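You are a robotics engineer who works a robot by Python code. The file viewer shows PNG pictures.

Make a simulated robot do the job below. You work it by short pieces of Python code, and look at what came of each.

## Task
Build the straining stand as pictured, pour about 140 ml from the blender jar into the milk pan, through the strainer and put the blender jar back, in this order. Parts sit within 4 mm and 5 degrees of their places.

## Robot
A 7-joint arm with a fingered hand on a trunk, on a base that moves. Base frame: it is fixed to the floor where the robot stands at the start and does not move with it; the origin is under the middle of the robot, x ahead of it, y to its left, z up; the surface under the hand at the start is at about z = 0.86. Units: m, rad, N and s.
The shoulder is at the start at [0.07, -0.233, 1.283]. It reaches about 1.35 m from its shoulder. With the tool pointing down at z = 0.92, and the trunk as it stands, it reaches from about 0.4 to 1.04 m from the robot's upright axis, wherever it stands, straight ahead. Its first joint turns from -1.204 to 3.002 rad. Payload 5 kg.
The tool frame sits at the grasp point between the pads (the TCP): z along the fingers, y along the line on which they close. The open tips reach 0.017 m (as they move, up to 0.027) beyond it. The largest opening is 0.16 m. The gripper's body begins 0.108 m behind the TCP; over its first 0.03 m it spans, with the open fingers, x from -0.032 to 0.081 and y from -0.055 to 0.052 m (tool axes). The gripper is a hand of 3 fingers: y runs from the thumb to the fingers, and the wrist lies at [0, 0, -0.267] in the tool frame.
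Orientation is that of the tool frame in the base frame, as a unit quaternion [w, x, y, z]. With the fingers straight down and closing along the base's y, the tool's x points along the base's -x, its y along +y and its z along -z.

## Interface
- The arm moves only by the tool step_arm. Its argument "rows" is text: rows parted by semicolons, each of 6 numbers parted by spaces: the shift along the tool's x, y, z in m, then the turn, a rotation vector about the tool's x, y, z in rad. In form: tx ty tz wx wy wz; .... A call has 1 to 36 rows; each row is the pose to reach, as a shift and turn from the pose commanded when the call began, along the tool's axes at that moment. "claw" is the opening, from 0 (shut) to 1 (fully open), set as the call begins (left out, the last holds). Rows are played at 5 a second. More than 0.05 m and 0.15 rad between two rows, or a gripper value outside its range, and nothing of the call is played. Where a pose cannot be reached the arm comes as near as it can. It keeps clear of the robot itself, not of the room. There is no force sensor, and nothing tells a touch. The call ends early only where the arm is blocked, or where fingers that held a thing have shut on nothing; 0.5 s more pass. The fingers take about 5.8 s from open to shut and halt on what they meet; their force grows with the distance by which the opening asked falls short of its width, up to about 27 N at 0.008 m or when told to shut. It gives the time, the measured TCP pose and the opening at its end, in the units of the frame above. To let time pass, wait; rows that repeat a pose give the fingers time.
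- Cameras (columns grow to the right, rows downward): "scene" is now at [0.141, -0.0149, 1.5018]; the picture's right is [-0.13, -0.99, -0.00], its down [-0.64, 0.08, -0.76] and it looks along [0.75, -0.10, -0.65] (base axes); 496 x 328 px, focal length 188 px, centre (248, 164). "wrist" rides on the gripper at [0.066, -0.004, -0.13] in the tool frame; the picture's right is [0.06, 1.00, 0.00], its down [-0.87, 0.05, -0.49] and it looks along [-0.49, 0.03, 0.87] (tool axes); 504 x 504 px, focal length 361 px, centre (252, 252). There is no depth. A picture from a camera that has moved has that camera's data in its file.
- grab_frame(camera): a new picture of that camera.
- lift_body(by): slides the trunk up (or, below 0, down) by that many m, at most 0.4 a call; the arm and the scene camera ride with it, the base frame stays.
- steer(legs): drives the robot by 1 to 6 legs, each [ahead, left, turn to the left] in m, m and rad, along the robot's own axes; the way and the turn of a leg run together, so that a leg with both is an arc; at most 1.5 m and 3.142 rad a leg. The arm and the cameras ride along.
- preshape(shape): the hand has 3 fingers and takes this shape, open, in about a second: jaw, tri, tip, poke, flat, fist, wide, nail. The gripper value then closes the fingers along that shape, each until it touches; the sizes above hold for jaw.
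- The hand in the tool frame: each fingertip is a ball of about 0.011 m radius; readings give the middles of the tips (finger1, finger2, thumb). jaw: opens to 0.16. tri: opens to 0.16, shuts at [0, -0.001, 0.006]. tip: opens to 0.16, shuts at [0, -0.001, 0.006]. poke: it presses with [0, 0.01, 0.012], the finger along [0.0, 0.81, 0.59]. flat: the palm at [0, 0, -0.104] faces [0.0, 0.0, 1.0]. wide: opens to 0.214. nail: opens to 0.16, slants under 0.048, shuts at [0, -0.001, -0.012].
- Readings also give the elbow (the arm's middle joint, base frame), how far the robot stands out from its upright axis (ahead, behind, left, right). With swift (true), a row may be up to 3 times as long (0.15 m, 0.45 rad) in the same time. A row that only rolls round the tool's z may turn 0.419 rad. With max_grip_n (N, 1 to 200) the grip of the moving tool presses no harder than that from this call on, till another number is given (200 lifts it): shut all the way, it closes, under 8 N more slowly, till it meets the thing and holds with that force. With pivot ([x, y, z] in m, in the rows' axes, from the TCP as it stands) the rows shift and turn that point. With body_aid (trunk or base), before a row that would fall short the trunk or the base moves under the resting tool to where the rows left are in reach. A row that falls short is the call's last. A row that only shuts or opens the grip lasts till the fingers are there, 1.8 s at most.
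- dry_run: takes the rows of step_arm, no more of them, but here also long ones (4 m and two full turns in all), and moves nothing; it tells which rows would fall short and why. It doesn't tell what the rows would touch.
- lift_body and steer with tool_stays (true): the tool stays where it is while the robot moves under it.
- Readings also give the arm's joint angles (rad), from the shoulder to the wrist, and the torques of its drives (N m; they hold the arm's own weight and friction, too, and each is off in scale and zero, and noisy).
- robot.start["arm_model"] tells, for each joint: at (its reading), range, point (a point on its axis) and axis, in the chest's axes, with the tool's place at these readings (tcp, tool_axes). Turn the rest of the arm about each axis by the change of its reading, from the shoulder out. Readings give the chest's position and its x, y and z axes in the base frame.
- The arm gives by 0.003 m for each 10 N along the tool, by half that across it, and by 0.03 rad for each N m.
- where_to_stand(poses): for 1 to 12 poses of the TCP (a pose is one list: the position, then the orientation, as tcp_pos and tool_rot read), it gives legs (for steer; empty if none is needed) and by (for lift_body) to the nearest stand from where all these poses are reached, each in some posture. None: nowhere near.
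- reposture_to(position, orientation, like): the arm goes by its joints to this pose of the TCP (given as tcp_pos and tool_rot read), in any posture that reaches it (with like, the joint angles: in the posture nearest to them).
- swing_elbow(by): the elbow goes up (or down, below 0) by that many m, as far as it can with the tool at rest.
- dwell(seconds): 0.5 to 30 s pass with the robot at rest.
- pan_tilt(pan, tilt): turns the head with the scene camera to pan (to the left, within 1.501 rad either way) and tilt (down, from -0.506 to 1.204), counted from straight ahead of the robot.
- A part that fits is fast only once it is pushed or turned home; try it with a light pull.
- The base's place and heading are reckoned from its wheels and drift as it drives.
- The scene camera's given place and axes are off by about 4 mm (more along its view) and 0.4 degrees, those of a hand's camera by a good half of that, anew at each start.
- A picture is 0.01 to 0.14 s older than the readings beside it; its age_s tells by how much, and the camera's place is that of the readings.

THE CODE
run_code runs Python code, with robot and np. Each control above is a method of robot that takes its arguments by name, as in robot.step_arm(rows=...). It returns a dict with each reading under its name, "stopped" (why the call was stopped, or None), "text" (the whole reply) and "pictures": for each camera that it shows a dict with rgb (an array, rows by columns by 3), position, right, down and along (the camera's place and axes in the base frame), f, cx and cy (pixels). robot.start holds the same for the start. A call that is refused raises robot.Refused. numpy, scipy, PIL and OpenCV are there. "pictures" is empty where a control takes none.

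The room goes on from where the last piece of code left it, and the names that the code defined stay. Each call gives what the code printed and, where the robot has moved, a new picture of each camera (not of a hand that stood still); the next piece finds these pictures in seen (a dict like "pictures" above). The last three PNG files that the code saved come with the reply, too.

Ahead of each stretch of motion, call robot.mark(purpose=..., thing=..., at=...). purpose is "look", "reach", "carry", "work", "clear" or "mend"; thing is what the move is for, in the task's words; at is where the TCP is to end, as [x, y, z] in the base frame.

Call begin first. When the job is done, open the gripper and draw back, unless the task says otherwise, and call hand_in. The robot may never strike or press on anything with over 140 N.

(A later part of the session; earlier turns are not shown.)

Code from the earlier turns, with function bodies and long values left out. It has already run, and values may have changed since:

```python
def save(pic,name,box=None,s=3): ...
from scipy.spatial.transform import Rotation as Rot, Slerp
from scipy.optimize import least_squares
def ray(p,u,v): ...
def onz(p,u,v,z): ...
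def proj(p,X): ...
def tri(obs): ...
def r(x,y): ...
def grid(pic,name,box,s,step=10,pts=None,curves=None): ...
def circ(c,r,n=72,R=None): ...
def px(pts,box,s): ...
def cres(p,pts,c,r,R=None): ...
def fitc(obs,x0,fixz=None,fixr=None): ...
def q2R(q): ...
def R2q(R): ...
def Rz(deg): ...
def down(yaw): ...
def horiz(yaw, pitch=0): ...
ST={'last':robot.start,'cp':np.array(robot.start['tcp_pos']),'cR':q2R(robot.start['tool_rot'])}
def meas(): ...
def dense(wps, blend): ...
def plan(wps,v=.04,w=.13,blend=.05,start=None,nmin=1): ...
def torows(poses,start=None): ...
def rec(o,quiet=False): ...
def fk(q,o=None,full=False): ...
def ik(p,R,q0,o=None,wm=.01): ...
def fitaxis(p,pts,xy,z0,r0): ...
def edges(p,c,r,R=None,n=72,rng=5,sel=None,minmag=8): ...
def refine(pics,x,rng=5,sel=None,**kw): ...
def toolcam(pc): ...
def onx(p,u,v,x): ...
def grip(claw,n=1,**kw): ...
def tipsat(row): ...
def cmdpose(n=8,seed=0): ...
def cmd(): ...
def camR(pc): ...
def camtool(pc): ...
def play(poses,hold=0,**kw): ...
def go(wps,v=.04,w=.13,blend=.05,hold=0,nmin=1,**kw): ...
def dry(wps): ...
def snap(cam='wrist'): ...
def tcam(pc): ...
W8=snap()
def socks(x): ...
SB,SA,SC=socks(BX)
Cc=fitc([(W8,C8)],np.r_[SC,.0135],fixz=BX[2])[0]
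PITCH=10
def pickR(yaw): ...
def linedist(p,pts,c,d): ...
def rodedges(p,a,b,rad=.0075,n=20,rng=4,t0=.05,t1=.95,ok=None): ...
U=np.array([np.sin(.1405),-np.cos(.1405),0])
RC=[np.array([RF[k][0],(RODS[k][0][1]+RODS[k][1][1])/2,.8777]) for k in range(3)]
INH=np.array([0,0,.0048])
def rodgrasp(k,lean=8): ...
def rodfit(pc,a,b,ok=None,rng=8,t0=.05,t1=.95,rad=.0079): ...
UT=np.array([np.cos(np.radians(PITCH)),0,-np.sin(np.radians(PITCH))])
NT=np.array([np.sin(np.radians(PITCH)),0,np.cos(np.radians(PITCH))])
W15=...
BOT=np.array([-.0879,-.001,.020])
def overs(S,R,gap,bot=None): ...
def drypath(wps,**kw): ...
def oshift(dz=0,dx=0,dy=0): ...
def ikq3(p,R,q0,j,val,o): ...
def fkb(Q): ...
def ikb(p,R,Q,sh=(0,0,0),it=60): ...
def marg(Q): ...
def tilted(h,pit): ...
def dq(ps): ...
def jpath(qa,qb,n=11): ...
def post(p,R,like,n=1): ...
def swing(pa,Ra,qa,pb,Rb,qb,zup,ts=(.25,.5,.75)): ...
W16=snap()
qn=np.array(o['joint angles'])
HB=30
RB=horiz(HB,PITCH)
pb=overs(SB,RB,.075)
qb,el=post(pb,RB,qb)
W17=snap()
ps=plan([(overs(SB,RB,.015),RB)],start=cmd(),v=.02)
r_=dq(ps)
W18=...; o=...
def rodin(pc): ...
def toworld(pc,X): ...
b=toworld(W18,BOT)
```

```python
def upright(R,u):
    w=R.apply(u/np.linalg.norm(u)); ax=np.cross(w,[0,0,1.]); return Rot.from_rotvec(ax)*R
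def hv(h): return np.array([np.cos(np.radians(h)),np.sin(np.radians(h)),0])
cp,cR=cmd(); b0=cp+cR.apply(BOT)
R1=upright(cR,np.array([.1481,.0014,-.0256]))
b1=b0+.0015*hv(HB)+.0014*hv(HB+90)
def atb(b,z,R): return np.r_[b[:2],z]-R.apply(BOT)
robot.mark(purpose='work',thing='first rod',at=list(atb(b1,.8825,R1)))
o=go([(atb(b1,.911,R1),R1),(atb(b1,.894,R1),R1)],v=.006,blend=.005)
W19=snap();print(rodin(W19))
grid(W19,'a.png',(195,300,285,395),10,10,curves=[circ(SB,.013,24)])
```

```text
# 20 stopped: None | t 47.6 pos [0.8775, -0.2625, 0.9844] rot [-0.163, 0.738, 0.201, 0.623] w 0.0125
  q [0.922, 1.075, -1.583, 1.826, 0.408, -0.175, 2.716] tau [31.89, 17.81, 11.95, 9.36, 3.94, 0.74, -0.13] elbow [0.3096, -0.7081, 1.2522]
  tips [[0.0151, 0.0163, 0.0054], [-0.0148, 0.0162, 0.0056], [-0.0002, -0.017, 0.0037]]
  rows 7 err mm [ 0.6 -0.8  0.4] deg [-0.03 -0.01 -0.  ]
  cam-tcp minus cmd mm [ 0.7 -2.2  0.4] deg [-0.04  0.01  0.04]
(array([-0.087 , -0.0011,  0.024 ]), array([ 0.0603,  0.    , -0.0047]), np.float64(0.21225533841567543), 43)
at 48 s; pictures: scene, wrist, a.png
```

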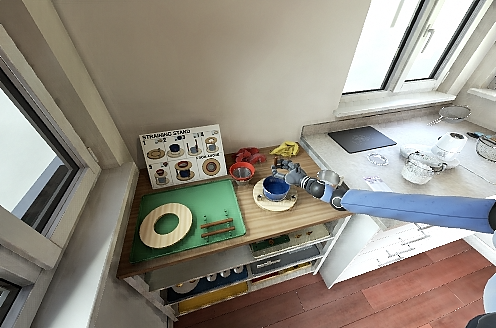

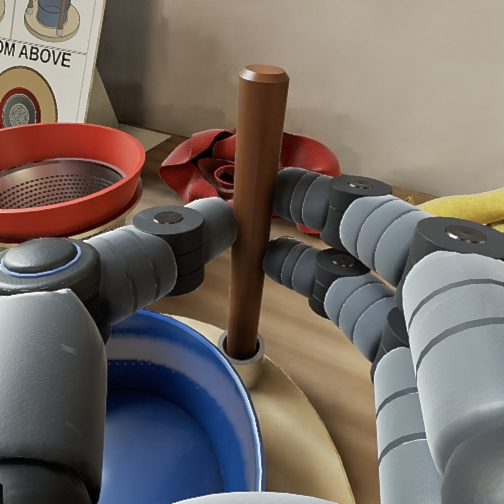

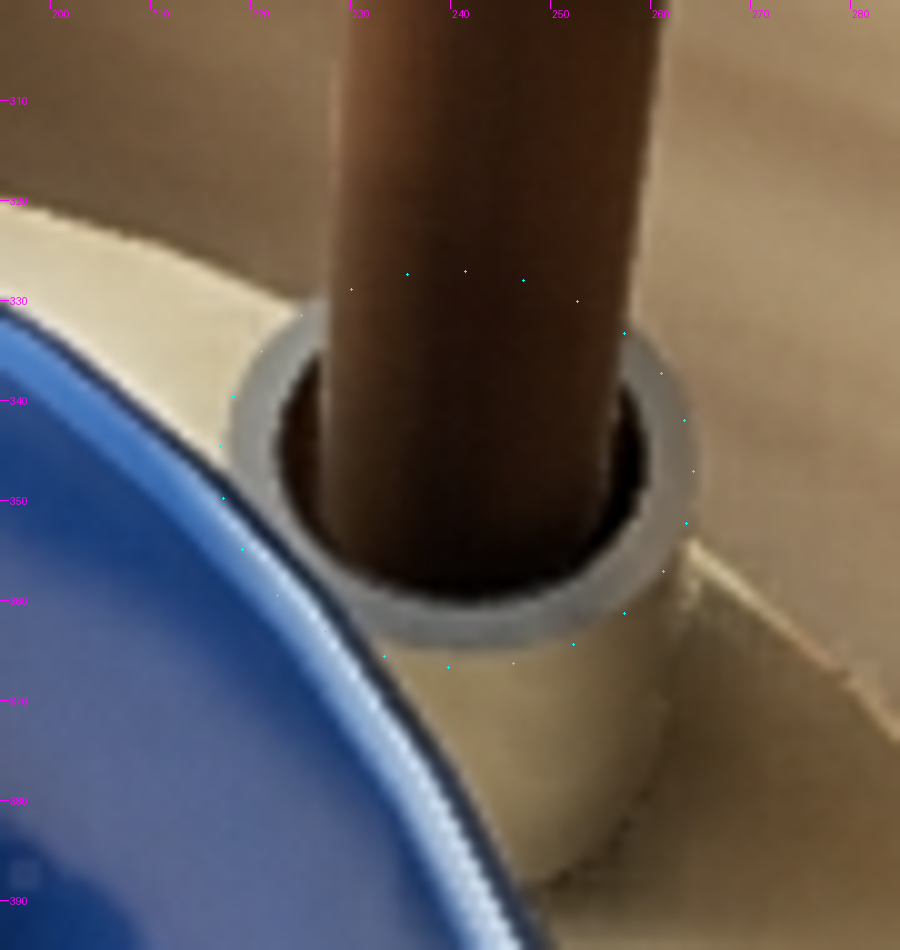

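```python
o=go([(atb(b1,.877,R1),R1)],v=.006)
W20=snap();print(rodin(W20))
grid(W20,'a.png',(195,285,285,380),10,10,curves=[circ(SB,.013,24)])
grid(W20,'b.png',(225,55,305,115),12,10)
```

```text
# 21 stopped: None | t 49.0 pos [0.8764, -0.2629, 0.973] rot [-0.164, 0.736, 0.201, 0.625] w 0.013
  q [0.918, 1.063, -1.604, 1.799, 0.438, -0.157, 2.716] tau [24.85, 17.25, 6.37, 4.73, 0.83, -0.93, -0.17] elbow [0.3116, -0.7067, 1.2466]
  tips [[0.0151, 0.0163, 0.0054], [-0.0145, 0.0147, 0.006], [0.0011, -0.0162, 0.0038]]
  rows 5 err mm [-0.5 -1.2  6. ] deg [ 0.14 -0.3   0.08]
  cam-tcp minus cmd mm [ 1.3 -2.7  5.5] deg [ 0.13 -0.34 -0.02]
(array([-0.0873, -0.0019,  0.0222]), array([ 0.0599,  0.0004, -0.0065]), np.float64(0.3105539287924664), 43)
at 49 s; pictures: scene, wrist, a.png, b.png
```

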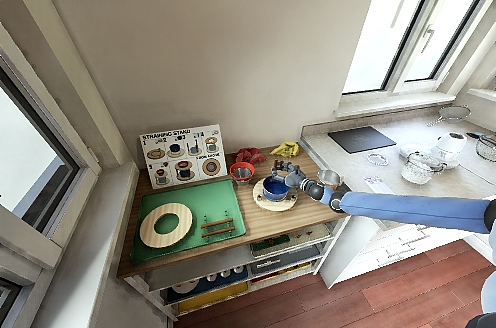

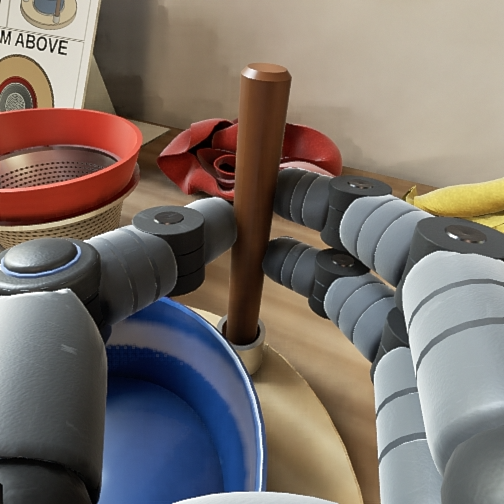

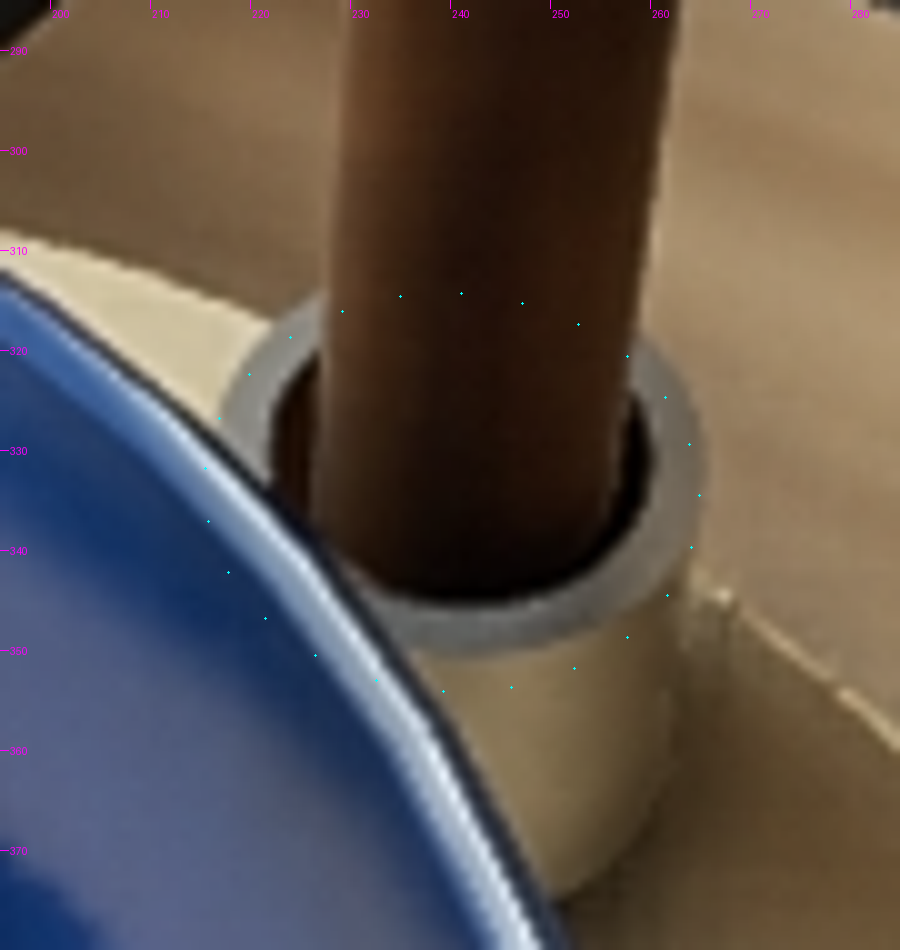

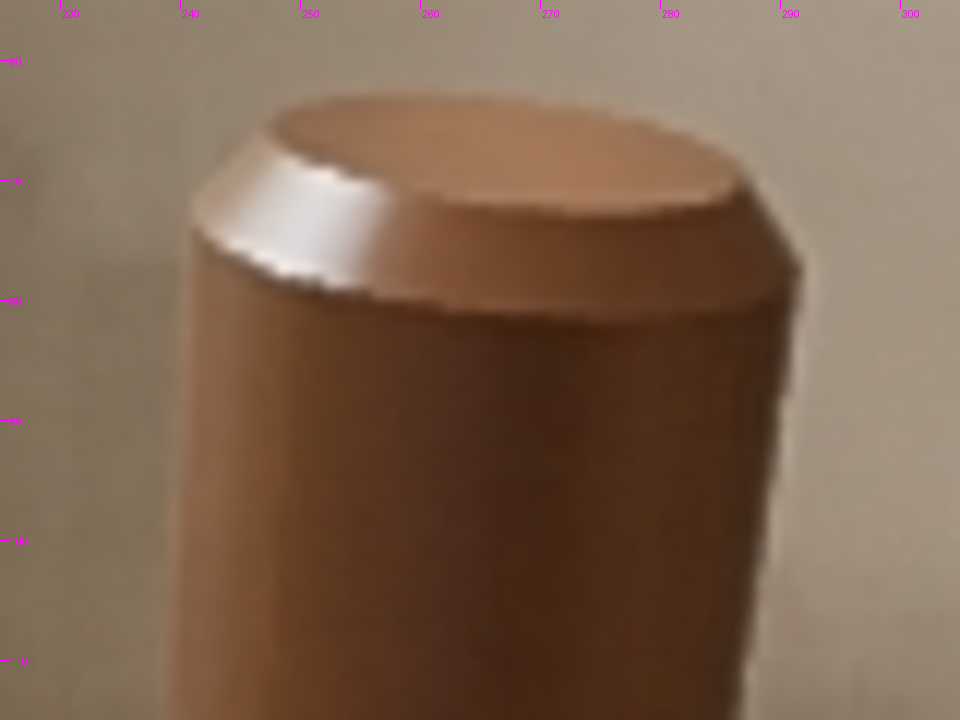

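```python
print('bore floor',fitaxis(W8,px([(535,365),(500,405),(480,470),(492,550),(530,615),(595,665)],(60,0),10),Cc[:2],.885,.008))
s=least_squares(lambda x:cres(W8,px([(535,365),(500,405),(480,470),(492,550),(530,615),(595,665)],(60,0),10),np.r_[Cc[:2],x[0]],.0081),[.884],x_scale=.001,diff_step=1e-5);print(s.x)
def rod2pt(pc,top,botsil,Lr=.1503):
    T=tcam(pc)
    def f(x):
        t=x[:3];u=np.array([np.cos(np.radians(PITCH)),x[3],-np.sin(np.radians(PITCH))])
        return np.r_[proj(T,t)-top,proj(T,t-(Lr-.0019)*u-.0079*NT)-botsil]
    s=least_squares(f,[.06,0,-.005,0]);return s.x
x=rod2pt(W17,[264.8,70],[240.8,365]);print(x)
T=tcam(W20)
for uv in ([267.2,67.7],[241.2,330.3]):
    o_,d=ray(T,*uv); t=(x[:3]-o_)@NT/(d@NT); print((o_+t*d)@UT)
print(fitc([(W20,px([(270,445),(290,385),(320,350),(635,395),(652,460),(620,540),(550,588),(465,604),(390,592)],(195,285),10))],np.r_[SB,.0102],fixr=.0102))
```

```text
bore floor (array([0.8819, 0.0082]), np.float64(0.03532998298448158))
[0.8824]
[ 0.0604 -0.0001 -0.0045  0.0068]
0.060994759518342094
-0.06775996179433685
(array([ 0.8838, -0.2597,  0.9047,  0.0102]), np.float64(0.1))
at 49 s; pictures: none, as the robot has not moved
```

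```python
o=go([(atb(b1,.870,R1),R1)],v=.004)
W21=snap();print(rodin(W21))
grid(W21,'a.png',(195,285,285,380),10,10,curves=[circ(SB,.013,24)])
grid(W21,'b.png',(225,45,305,115),12,10)
```

```text
# 22 stopped: None | t 50.0 pos [0.8782, -0.2621, 0.9692] rot [-0.164, 0.735, 0.201, 0.627] w 0.0123
  q [0.911, 1.054, -1.6, 1.791, 0.445, -0.154, 2.71] tau [15.0, 16.38, -2.03, 4.35, -3.6, -1.0, -0.21] elbow [0.3121, -0.7021, 1.2436]
  tips [[0.0151, 0.0163, 0.0054], [-0.0146, 0.0156, 0.0057], [0.0011, -0.0162, 0.0038]]
  rows 4 err mm [ 1.3 -0.4  9.2] deg [ 0.2  -0.54  0.06]
  cam-tcp minus cmd mm [ 2.9 -2.5  9.8] deg [ 0.22 -0.59 -0.1 ]
(array([-0.0874, -0.0013,  0.0221]), array([ 0.0604,  0.0007, -0.0044]), np.float64(0.26026567012407514), 43)
at 50 s; pictures: scene, wrist, a.png, b.png
```

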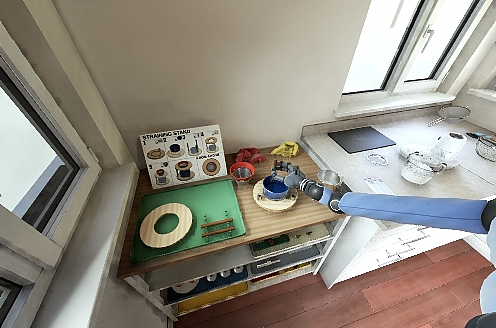

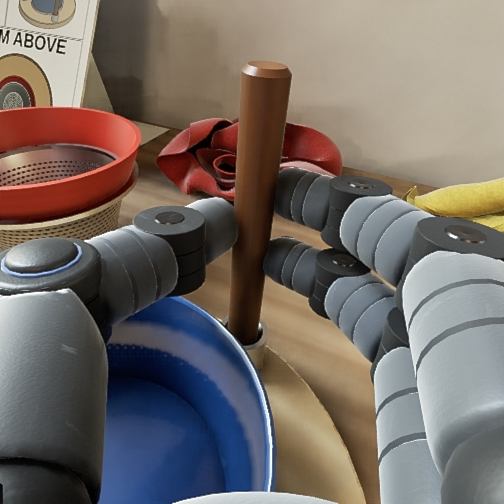

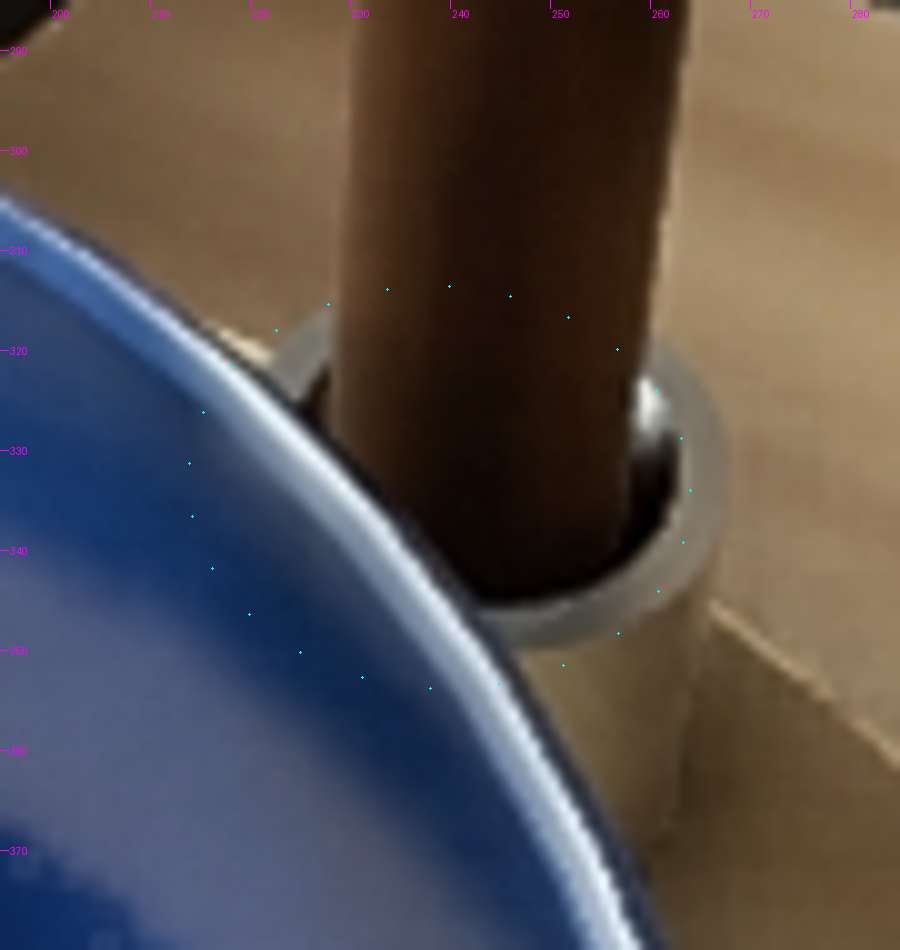

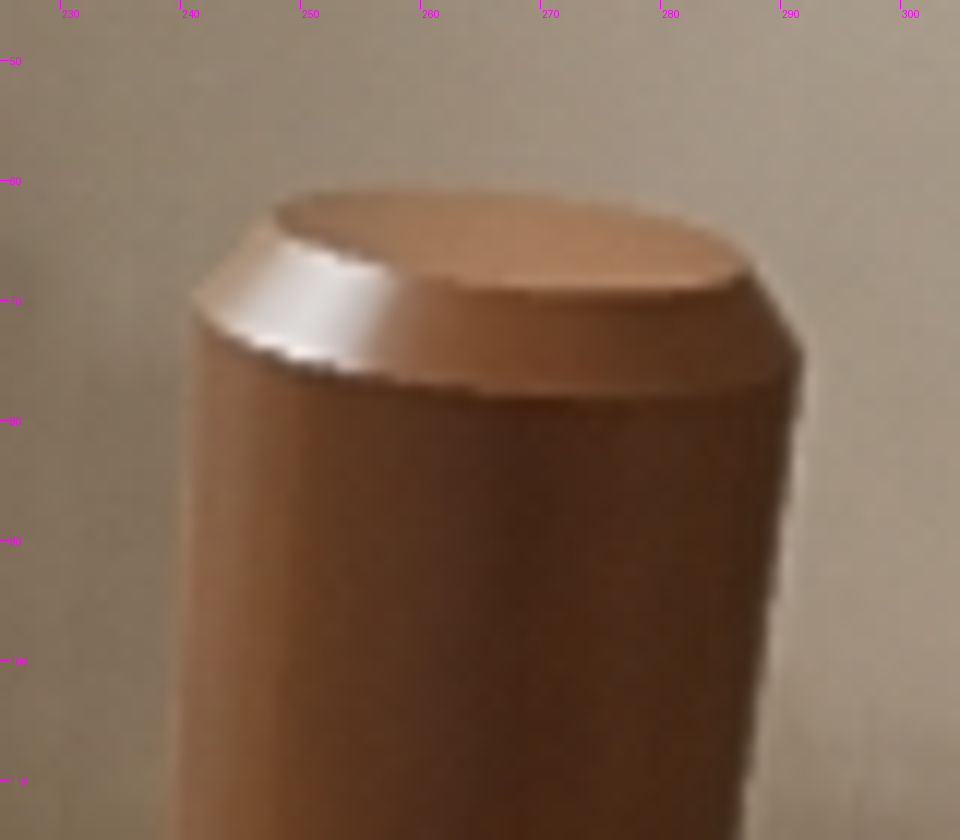

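```python
o=go([(atb(b1,.883,R1),R1)],v=.004)
W22=snap();print(rodin(W22))
PANC=np.array([.7845,-.2477,.9393])
for nm,pc in (('a',W20),('b',W21),('c',W22)):
    grid(pc,nm+'.png',(95,280,385,504),4,20,curves=[circ(SB,.013,24),circ(PANC,.069),circ([.7832,-.2465,.881],.119)])
```

```text
# 23 stopped: None | t 51.6 pos [0.8753, -0.2613, 0.972] rot [-0.163, 0.738, 0.202, 0.623] w 0.0123
  q [0.913, 1.066, -1.595, 1.81, 0.429, -0.166, 2.71] tau [32.36, 18.79, 13.2, 10.18, 3.83, 0.73, -0.12] elbow [0.3116, -0.706, 1.2449]
  tips [[0.0151, 0.0163, 0.0054], [-0.0146, 0.0156, 0.0057], [0.0011, -0.0162, 0.0038]]
  rows 6 err mm [-1.6  0.4 -1. ] deg [-0.1  -0.03  0.08]
  cam-tcp minus cmd mm [-0.8 -1.4 -1.2] deg [-0.01  0.08 -0.03]
(array([-0.0872, -0.0008,  0.0231]), array([ 0.0598,  0.0002, -0.0074]), np.float64(0.3169097088493219), 44)
at 52 s; pictures: scene, wrist, a.png, b.png, c.png
```

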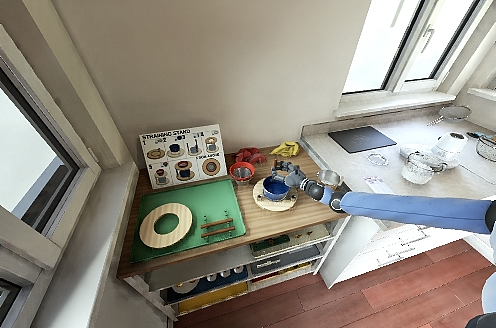

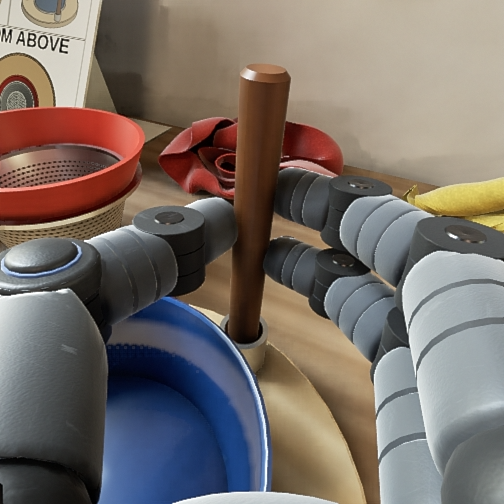

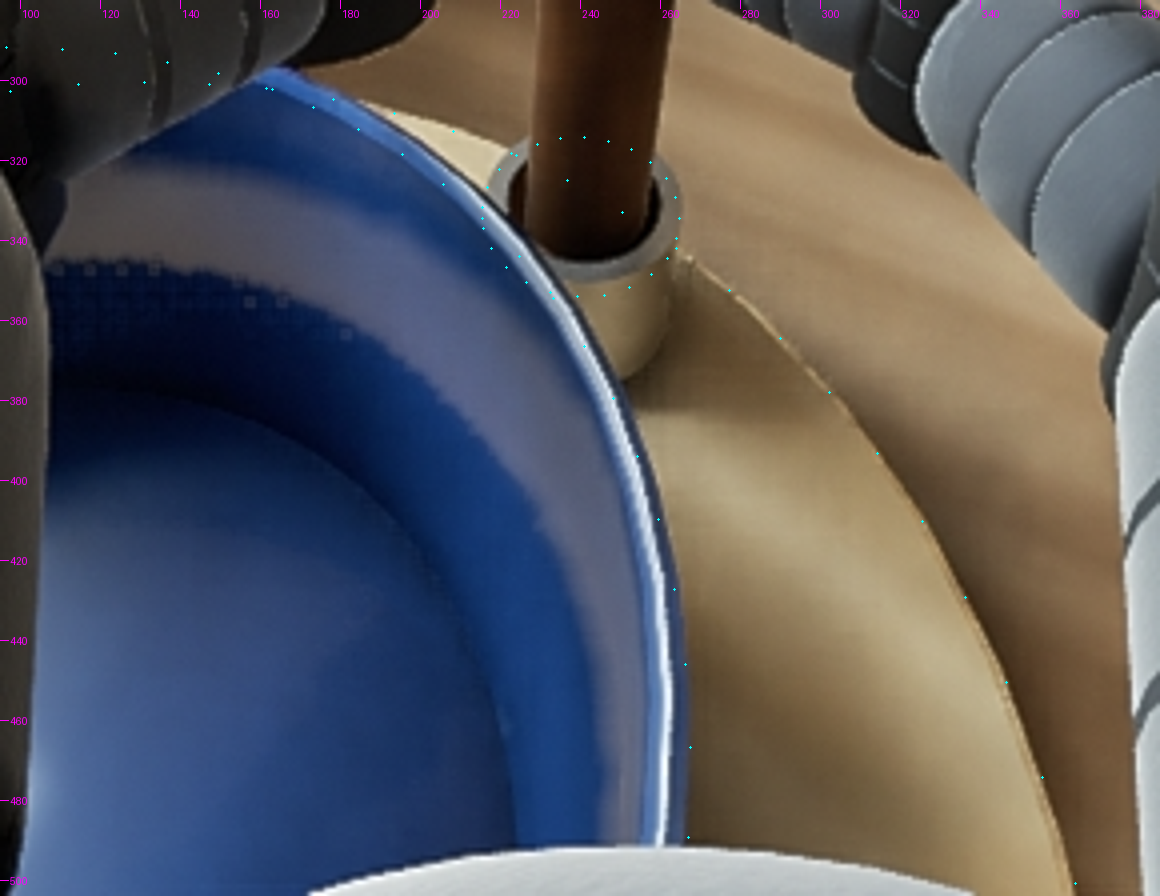

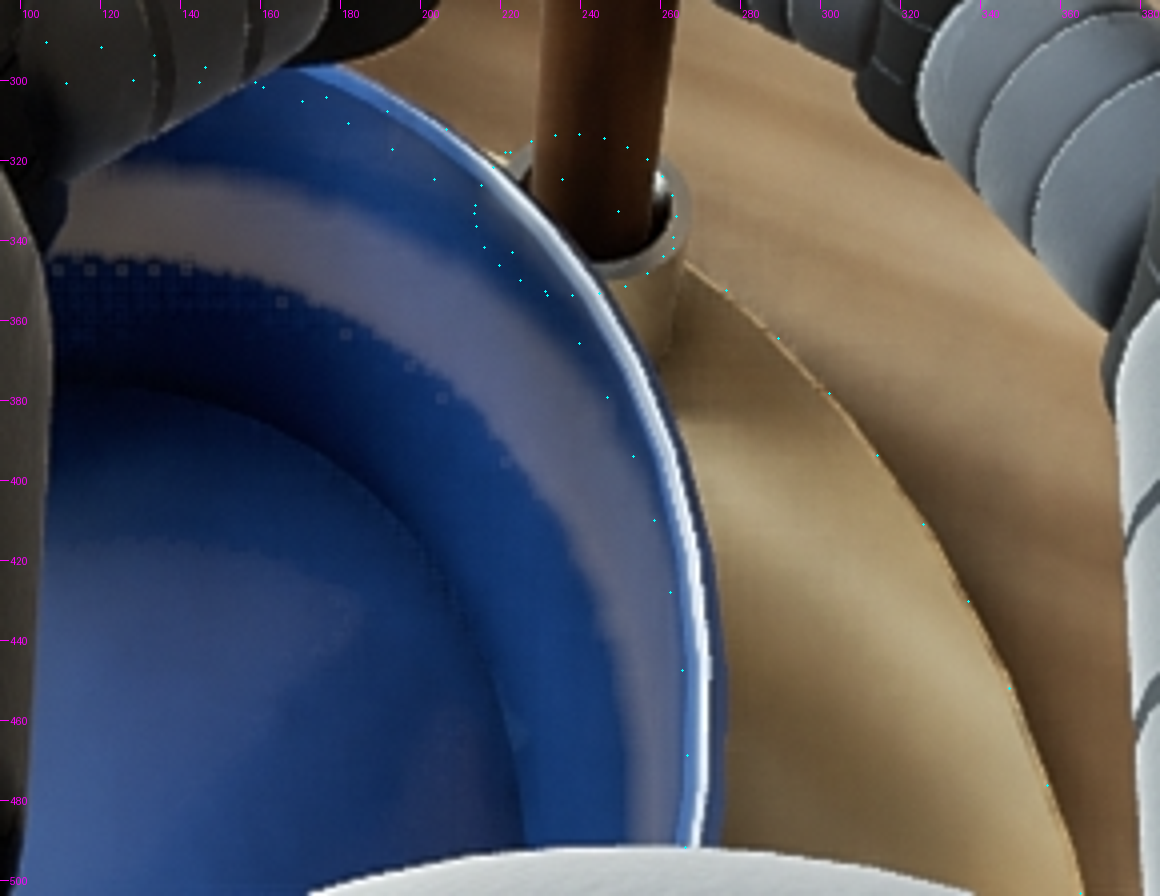

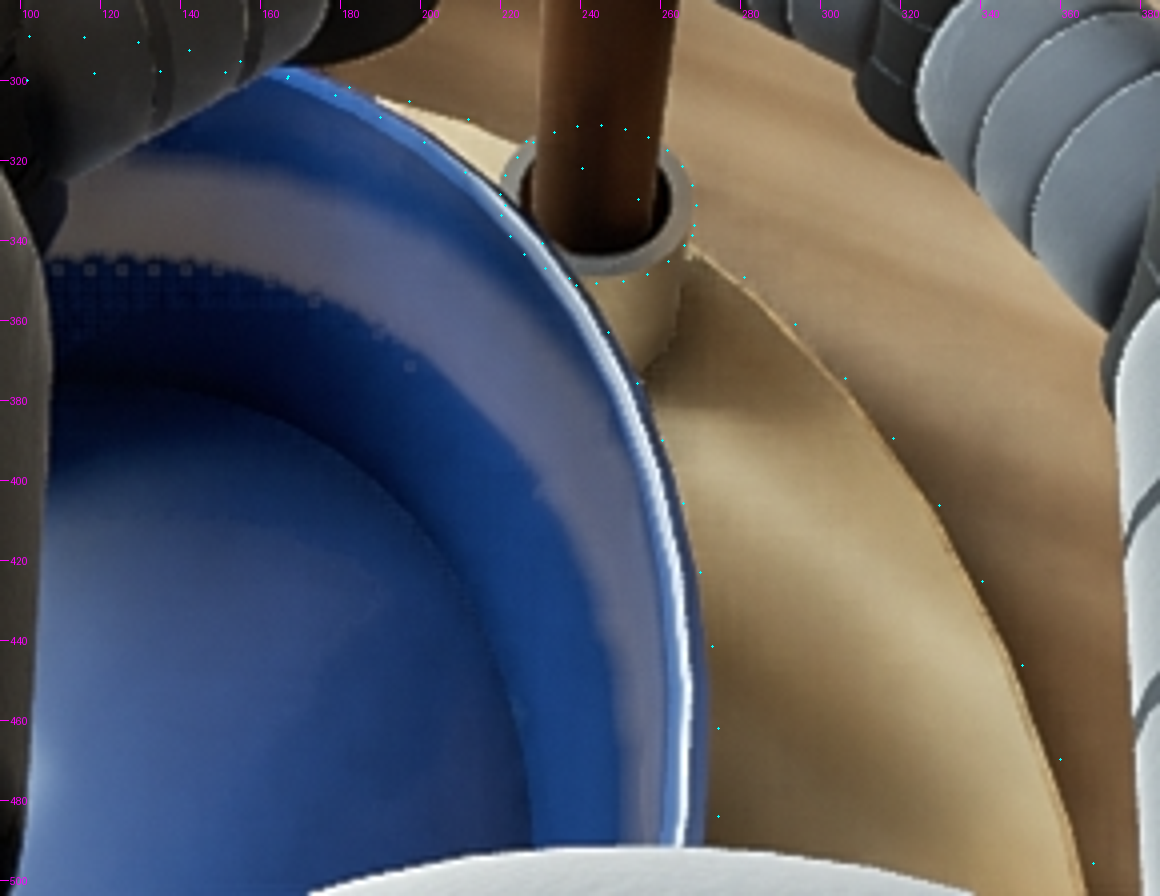

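```python
robot.mark(purpose='clear',thing='first rod',at=list(cmd()[0]-.06*hv(HB)+[0,0,.08]))
o=grip(.028/.16)
W23=snap();print(rodin(W23))
for k in range(3): RC[k][2]=.8802
gp,gR=rodgrasp(1);cp,cR=cmd();qn=np.array(o['joint angles'])
qg,el=post(gp+[0,0,.05],gR,[1.7,.35,-2.1,1.8,-.85,.3,-.2]);print(qg,el)
pa=cp-.07*hv(HB)+[0,0,.06]
ps=plan([(cp-.04*hv(HB)+[0,0,.02],cR)]+swing(pa,cR,qn,gp+[0,0,.1],gR,qg,1.0)+[(gp+[0,0,.04],gR)],start=cmd(),w=.145,blend=.05)
print(len(ps),dq(ps[:36]))
for p,R in ps[::2]: print(p,p+R.apply([.081,0,-.13]),p+R.apply([0,0,-.267]))
```

```text
# 24 stopped: None | t 52.8 pos [0.8754, -0.2612, 0.9717] rot [-0.163, 0.738, 0.201, 0.623] w 0.028
  q [0.913, 1.065, -1.595, 1.81, 0.429, -0.166, 2.71] tau [30.87, 17.75, 11.71, 9.22, 3.93, 0.64, -0.22] elbow [0.3116, -0.706, 1.2449]
  tips [[0.0154, 0.0238, 0.0064], [-0.015, 0.0241, 0.0059], [-0.0004, -0.0264, 0.0055]]
  cam-tcp minus cmd mm [-0.7 -1.4 -1.6] deg [ 0.01  0.08 -0.02]
(array([-0.0879, -0.001 ,  0.019 ]), array([ 0.0601,  0.0001, -0.0054]), np.float64(0.35943547625488187), 42)
[ 1.7347  0.2916 -2.127   1.8442 -0.8971  0.1899 -0.17  ] [ 0.6127 -0.3692  1.5028]
31 (row 25: the arm would meet the ro
[ 0.8649 -0.2687  0.98  ] [ 0.7654 -0.325   1.082 ] [ 0.6368 -0.3999  1.0255]
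[ 0.8278 -0.267   0.9988] [ 0.7273 -0.3218  1.1006] [ 0.6135 -0.419   1.0465]
[ 0.8072 -0.246   1.0071] [ 0.705  -0.2988  1.1082] [ 0.616  -0.4234  1.0645]
[ 0.7865 -0.225   1.0154] [ 0.6824 -0.2764  1.1153] [ 0.6209 -0.4209  1.0894]
[ 0.7688 -0.2029  1.0197] [ 0.662  -0.2563  1.1156] [ 0.63   -0.4121  1.1105]
[ 0.7565 -0.1791  1.0165] [ 0.6478 -0.2409  1.1049] [ 0.6463 -0.3994  1.1197]
[ 0.7444 -0.1553  1.0132] [ 0.6365 -0.2267  1.0951] [ 0.6621 -0.379   1.1335]
[ 0.7323 -0.1315  1.0099] [ 0.6281 -0.2131  1.087 ] [ 0.6753 -0.3509  1.1509]
[ 0.7204 -0.1079  1.0072] [ 0.625  -0.2031  1.0801] [ 0.6898 -0.3203  1.1661]
[ 0.7085 -0.0846  1.0047] [ 0.6266 -0.1928  1.0758] [ 0.7022 -0.2844  1.1818]
[ 0.6966 -0.0613  1.0023] [ 0.6309 -0.1792  1.0746] [ 0.7085 -0.2417  1.1988]
[ 0.6847 -0.0378  0.9969] [ 0.6377 -0.1616  1.0738] [ 0.7095 -0.1937  1.2121]
[ 0.6724 -0.0137  0.9777] [ 0.6497 -0.1389  1.063 ] [ 0.7131 -0.1408  1.209 ]
[0.6602 0.0105 0.9566] [ 0.6612 -0.1092  1.0522] [ 0.709  -0.0832  1.2018]
[0.6479 0.0346 0.9354] [ 0.6694 -0.0728  1.0425] [ 0.6951 -0.0237  1.1917]
[0.6418 0.0467 0.9249] [ 0.6718 -0.0524  1.0377] [0.6845 0.0059 1.1853]
at 53 s; pictures: scene, wrist
```

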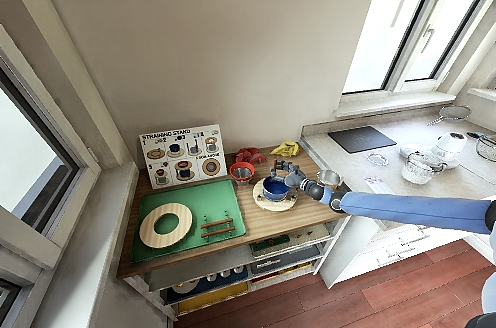

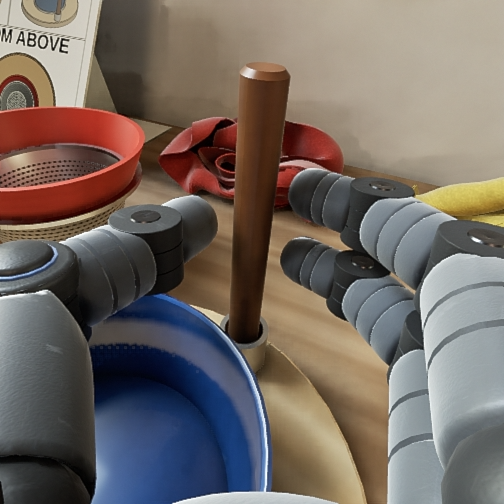

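```python
def handpts(w):
    y=w/2+.011;S=[]
    for x in (-.015,.015): S+=[(x,y,.006,.012),(x,max(y,.042),-.013,.013),(x,max(y-.012,.06),-.047,.015),(x,.05,-.08,.016)]
    S+=[(0,-y,.005,.012),(0,-max(y,.04),-.012,.014),(0,-max(y-.015,.062),-.049,.017),(0,-.05,-.08,.018)]
    S+=[(0,yy,-.135,.035) for yy in (-.025,0,.025)]+[(.066,0,-.135,.022),(0,0,-.19,.04),(0,0,-.23,.045),(0,0,-.267,.05)]
    return np.array(S)
OBS={'rodB':(SB[:2],.008,1.033),'pan':([.7845,-.2477],.069,.94),'strainer':([.9024,-.0845],.069,.955),'jar':([.765,-.51],.075,1.0)}
def clear(poses,w=.025,extra=None):
    H=handpts(w)
    if extra is not None: H=np.r_[H,extra]
    res={k:9 for k in OBS};res['z']=9
    for p,R in poses:
        X=p+R.apply(H[:,:3]);res['z']=min(res['z'],(X[:,2]-H[:,3]).min())
        for k,(c,r_,zt) in OBS.items():
            dr=np.linalg.norm(X[:,:2]-c,axis=1)-r_;dz=X[:,2]-zt
            d=np.where((dr<0)&(dz<0),np.maximum(dr,dz),np.hypot(dr.clip(0),dz.clip(0)))-H[:,3];res[k]=min(res[k],d.min())
    return {k:round(float(v),3) for k,v in res.items()}
def jposes(qa,qb,n=41):
    return [(lambda a:(a[0]+[.006,-.002,-.002],a[1]))(fk(q)) for q in qa+(qb-qa)*np.linspace(0,1,n)[:,None]]
RODPTS=np.array([np.r_[INH+s*UT,.008] for s in np.linspace(-.085,.057,8)])
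qg,el=post(gp+[0,0,.07],gR,[1.6,.4,-1.9,1.85,-1.1,.2,-.2]);print(qg,el)
for back,up in ((.05,.03),(.05,.06),(.07,.08)):
    pa=cp-back*hv(HB)+[0,0,up];qa,_=post(pa,cR,qn);print(back,up,clear(jposes(qa,qg)))
print(np.round(jpath(qa,qg)[:,:3],3))
```

```text
[ 1.6208  0.358  -1.9156  1.8418 -1.1081  0.1353 -0.2235] [ 0.6081 -0.4019  1.4473]
0.05 0.03 {'rodB': 0.008, 'pan': 0.02, 'strainer': 0.005, 'jar': 0.035, 'z': 0.906}
0.05 0.06 {'rodB': 0.009, 'pan': 0.042, 'strainer': 0.025, 'jar': 0.051, 'z': 0.914}
0.07 0.08 {'rodB': 0.026, 'pan': 0.053, 'strainer': 0.039, 'jar': 0.059, 'z': 0.917}
[[ 0.816 -0.297  1.053]
 [ 0.815 -0.214  1.03 ]
 [ 0.803 -0.137  1.011]
 [ 0.784 -0.07   0.994]
 [ 0.76  -0.014  0.979]
 [ 0.733  0.029  0.966]
 [ 0.705  0.058  0.955]
 [ 0.681  0.072  0.946]
 [ 0.661  0.074  0.942]
 [ 0.648  0.065  0.944]
 [ 0.642  0.047  0.955]]
at 53 s; pictures: none, as the robot has not moved
```

```python
def repost(p,R,like):
    o=rec(robot.reposture_to(position=[float(x) for x in p],orientation=[float(x) for x in R2q(R)],like=[float(x) for x in like]))
    ST['cp'],ST['cR']=cmdpose();print('  cmd-target',cmd()[0]-p);return o
o=go([(cp-.035*hv(HB)+[0,0,.025],cR),(pa,cR)],v=.035)
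W24=snap()
robot.mark(purpose='reach',thing='second rod',at=list(gp))
print(clear(jposes(np.array(o['joint angles']),qg)))
o=repost(gp+[0,0,.07],gR,qg)
W25=snap();S25=snap('scene')
print(rodfit(W25,RC[1]-.075*U,RC[1]+.075*U),RC[1]-.075*U,RC[1]+.075*U)
save(W24,'a.png',None,2)
```

```text
# 25 stopped: None | t 54.2 pos [0.8153, -0.297, 1.0522] rot [-0.163, 0.738, 0.202, 0.623] w 0.0283
  q [0.958, 1.243, -1.59, 2.016, 0.386, -0.206, 2.726] tau [25.62, 18.92, 12.24, 9.64, 3.87, 0.72, -0.09] elbow [0.2473, -0.7522, 1.3078]
  tips [[0.0154, 0.0238, 0.0064], [-0.0155, 0.025, 0.0063], [-0.0004, -0.0264, 0.0055]]
  rows 5 err mm [-1.  -0.3 -0.8] deg [-0.1  -0.03  0.08]
  cam-tcp minus cmd mm [-1.1 -3.  -0.8] deg [-0.29  0.11 -0.  ]
{'rodB': 0.025, 'pan': 0.053, 'strainer': 0.039, 'jar': 0.061, 'z': 0.916}
# 26 stopped: None | t 59.4 pos [0.6428, 0.0468, 0.9561] rot [-0.004, 0.748, -0.654, -0.113] w 0.0284
  q [1.63, 0.363, -1.927, 1.845, -1.096, 0.138, -0.229] tau [47.71, -1.2, 11.36, 2.19, 1.05, 0.35, 0.02] elbow [0.6085, -0.4004, 1.4527]
  tips [[0.0148, 0.025, 0.0063], [-0.0155, 0.025, 0.0063], [-0.0004, -0.0264, 0.0055]]
  cmd-target [-0.0001 -0.0004  0.0003]
  cam-tcp minus cmd mm [-0.   1.4  1.4] deg [0.11 0.18 0.23]
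(array([0.6291, 0.1367, 0.8811]), array([ 0.6507, -0.0118,  0.8843]), np.float64(0.2114280818904385), 80) [0.6284 0.1365 0.8802] [ 0.6494 -0.012   0.8802]
at 59 s; pictures: scene, wrist, a.png
```

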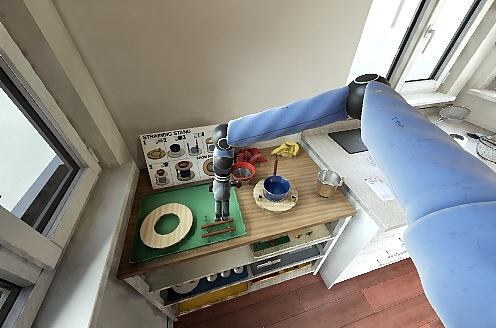

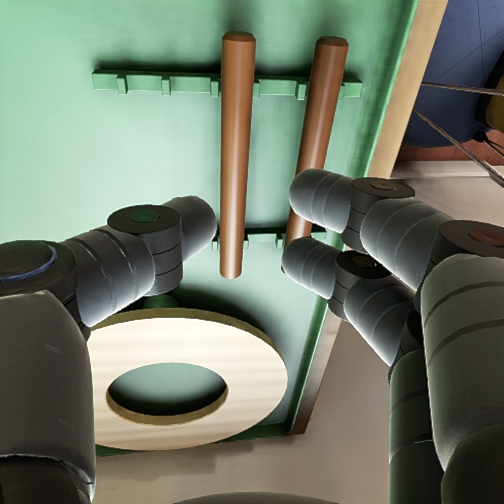

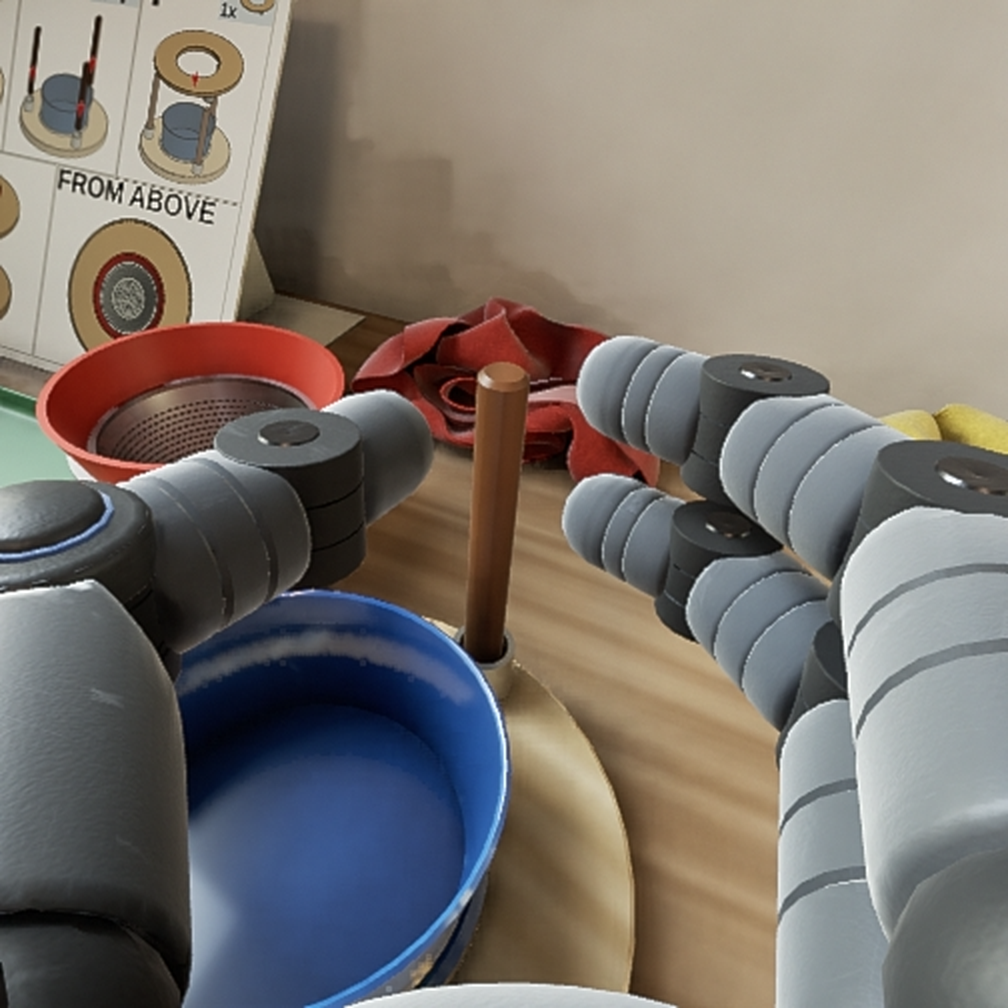

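```python
gp=gp+[.0003,0,0]
o=go([(gp+[0,0,.025],gR),(gp,gR)],v=.018,blend=.015,claw=.021/.16)
W26=snap();a,b,e,n=rodfit(tcam(W26),INH-.089*UT,INH+.061*UT);print(a,b,e,n)
mid=a+(b-a)*(.089/.15);print(mid)
if abs(mid[1])<.003 and mid[2]<.008:
    o=grip(0,max_grip_n=25);W27=snap();print(rodin(W27))
qn=np.array(o['joint angles'])
HA=38
RA=horiz(HA,PITCH)
for lift,gap in ((.10,.05),(.13,.05),(.15,.06)):
    pa=gp+[0,-.02,lift];qa,_=post(pa,gR,qn);pb=overs(SA,RA,gap);qb,el=post(pb,RA,[1.2,1.1,-1.85,2.15,.5,-.3,2.65])
    print(lift,gap,qb,el,clear(jposes(qa,qb),.016,RODPTS))
```

```text
# 27 stopped: None | t 60.9 pos [0.6406, 0.0475, 0.8856] rot [-0.003, 0.747, -0.655, -0.113] w 0.0215
  q [1.543, 0.344, -1.963, 1.785, -1.054, 0.072, -0.278] tau [43.9, -0.86, 10.23, 3.45, 0.89, 0.48, 0.0] elbow [0.6108, -0.3899, 1.4066]
  tips [[0.0148, 0.0199, 0.0066], [-0.0141, 0.0209, 0.0065], [-0.0006, -0.0211, 0.0039]]
  rows 6 err mm [-1.5  0.8  0.7] deg [0.02 0.26 0.18]
  cam-tcp minus cmd mm [-1.3  0.6  1.5] deg [0.09 0.18 0.08]
[-0.0875 -0.0025  0.0209] [ 0.0601 -0.0023 -0.0056] 0.16507697578789676 80
[ 0.0001 -0.0024  0.0052]
# 28 stopped: None | t 62.0 pos [0.6411, 0.047, 0.8844] rot [-0.006, 0.746, -0.656, -0.113] w 0.012
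  q [1.543, 0.346, -1.963, 1.787, -1.052, 0.068, -0.278] tau [45.71, 0.11, 9.94, 4.53, 0.53, 0.87, -0.27] elbow [0.6083, -0.3902, 1.4067]
  tips [[0.0151, 0.015, 0.0067], [-0.0147, 0.0149, 0.0062], [0.0005, -0.0172, 0.004]]
  cam-tcp minus cmd mm [-1.1  0.8  1.2] deg [0.23 0.11 0.02]
(array([-0.0876, -0.0016,  0.0204]), array([ 0.0597, -0.0014, -0.0079]), np.float64(0.15811889145512723), 42)
0.1 0.05 [ 1.1301  1.1285 -1.9014  2.1501  0.5212 -0.2897  2.6274] [ 0.3135 -0.7263  1.3081] {'rodB': 0.115, 'pan': 0.028, 'strainer': 0.059, 'jar': 0.175, 'z': 0.932}
0.13 0.05 [ 1.1301  1.1285 -1.9014  2.1501  0.5212 -0.2897  2.6274] [ 0.3135 -0.7263  1.3081] {'rodB': 0.115, 'pan': 0.028, 'strainer': 0.058, 'jar': 0.175, 'z': 0.946}
0.15 0.06 [ 1.143   1.1368 -1.897   2.1635  0.5068 -0.2984  2.6354] [ 0.3115 -0.7285  1.3131] {'rodB': 0.116, 'pan': 0.035, 'strainer': 0.058, 'jar': 0.179, 'z': 0.958}
at 62 s; pictures: scene, wrist
```

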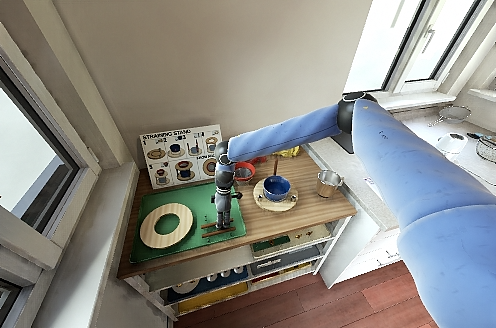

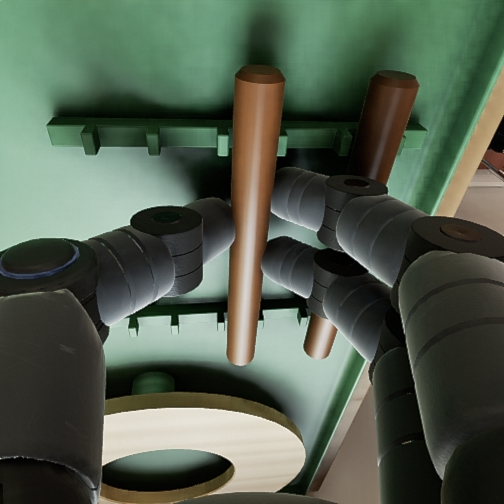

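```python
robot.mark(purpose='carry',thing='second rod',at=list(overs(SA,RA,-.023)))
pa=gp+[0,-.02,.10]
o=go([(gp+[0,0,.03],gR),(pa,gR)],v=.03,blend=.02)
W28=snap();print(rodin(W28));assert o['gripper_width']>.01
pb=overs(SA,RA,.05);qb,el=post(pb,RA,[1.2,1.1,-1.85,2.15,.5,-.3,2.65])
c=clear(jposes(np.array(o['joint angles']),qb),.016,RODPTS);print(c);assert c['z']>.91
o=repost(pb,RA,qb)
W29=snap();print(rodin(W29))
ps=plan([(overs(SA,RA,.012),RA)],start=cmd(),v=.02);r_=dq(ps);print(r_)
if r_=='OK' and not o['stopped']:
    o=play(ps);W30=snap();S30=snap('scene')
    grid(W30,'a.png',(195,320,285,415),11,10,curves=[circ(SA,.013,24),circ(toworld(W30,BOT)+[0,0,.002],.0079,16)])
grid(W29,'b.png',(195,335,285,445),10,10,curves=[circ(SA,.013,24),circ(toworld(W29,BOT)+[0,0,.002],.0079,16)])
grid(W29,'c.png',(225,55,305,115),12,10)
```

```text
# 29 stopped: None | t 63.8 pos [0.639, 0.0252, 0.9855] rot [-0.005, 0.746, -0.656, -0.113] w 0.012
  q [1.663, 0.408, -1.901, 1.89, -1.129, 0.164, -0.223] tau [48.22, -0.48, 12.67, 1.29, 0.87, 0.24, -0.1] elbow [0.5989, -0.4235, 1.471]
  tips [[0.0151, 0.015, 0.0067], [-0.0147, 0.0149, 0.0062], [0.0005, -0.0172, 0.004]]
  rows 6 err mm [-3.1 -1.5  0.6] deg [ 0.18  0.12 -0.01]
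  cam-tcp minus cmd mm [-3.1 -2.7  0.8] deg [0.04 0.19 0.14]
(array([-0.0871, -0.0016,  0.0231]), array([ 0.0593, -0.0012, -0.0098]), np.float64(0.12974978928730585), 42)
{'rodB': 0.115, 'pan': 0.028, 'strainer': 0.058, 'jar': 0.175, 'z': 0.933}
# 30 stopped: None | t 71.3 pos [0.7435, -0.1581, 1.0455] rot [-0.21, 0.724, 0.249, 0.607] w 0.0118
  q [1.063, 1.134, -1.798, 2.15, 0.469, -0.293, 2.623] tau [28.78, 13.78, 9.86, 11.69, 3.73, 0.67, -0.09] elbow [0.3047, -0.7254, 1.2921]
  tips [[0.0151, 0.015, 0.0067], [-0.0147, 0.0149, 0.0062], [0.0005, -0.0172, 0.004]]
  cmd-target [-0.0001 -0.0003 -0.0002]
  cam-tcp minus cmd mm [ 0.6 -0.8  0.2] deg [ 0.19  0.09 -0.09]
(array([-0.0867, -0.0016,  0.0255]), array([ 0.0599, -0.0015, -0.007 ]), np.float64(0.16431356269788408), 45)
OK
# 31 stopped: None | t 72.6 pos [0.745, -0.1587, 1.0084] rot [-0.211, 0.724, 0.25, 0.607] w 0.0117
  q [1.021, 1.101, -1.82, 2.094, 0.524, -0.257, 2.595] tau [28.94, 14.44, 10.63, 11.88, 3.56, 0.78, -0.07] elbow [0.3101, -0.7172, 1.2755]
  tips [[0.0151, 0.015, 0.0067], [-0.0147, 0.0149, 0.0062], [0.0005, -0.0172, 0.004]]
  rows 4 err mm [ 0.6 -0.2 -0. ] deg [0.09 0.08 0.2 ]
  cam-tcp minus cmd mm [ 1.4 -1.8 -0.2] deg [ 0.1   0.06 -0.05]
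at 73 s; pictures: scene, wrist, a.png, b.png, c.png
```

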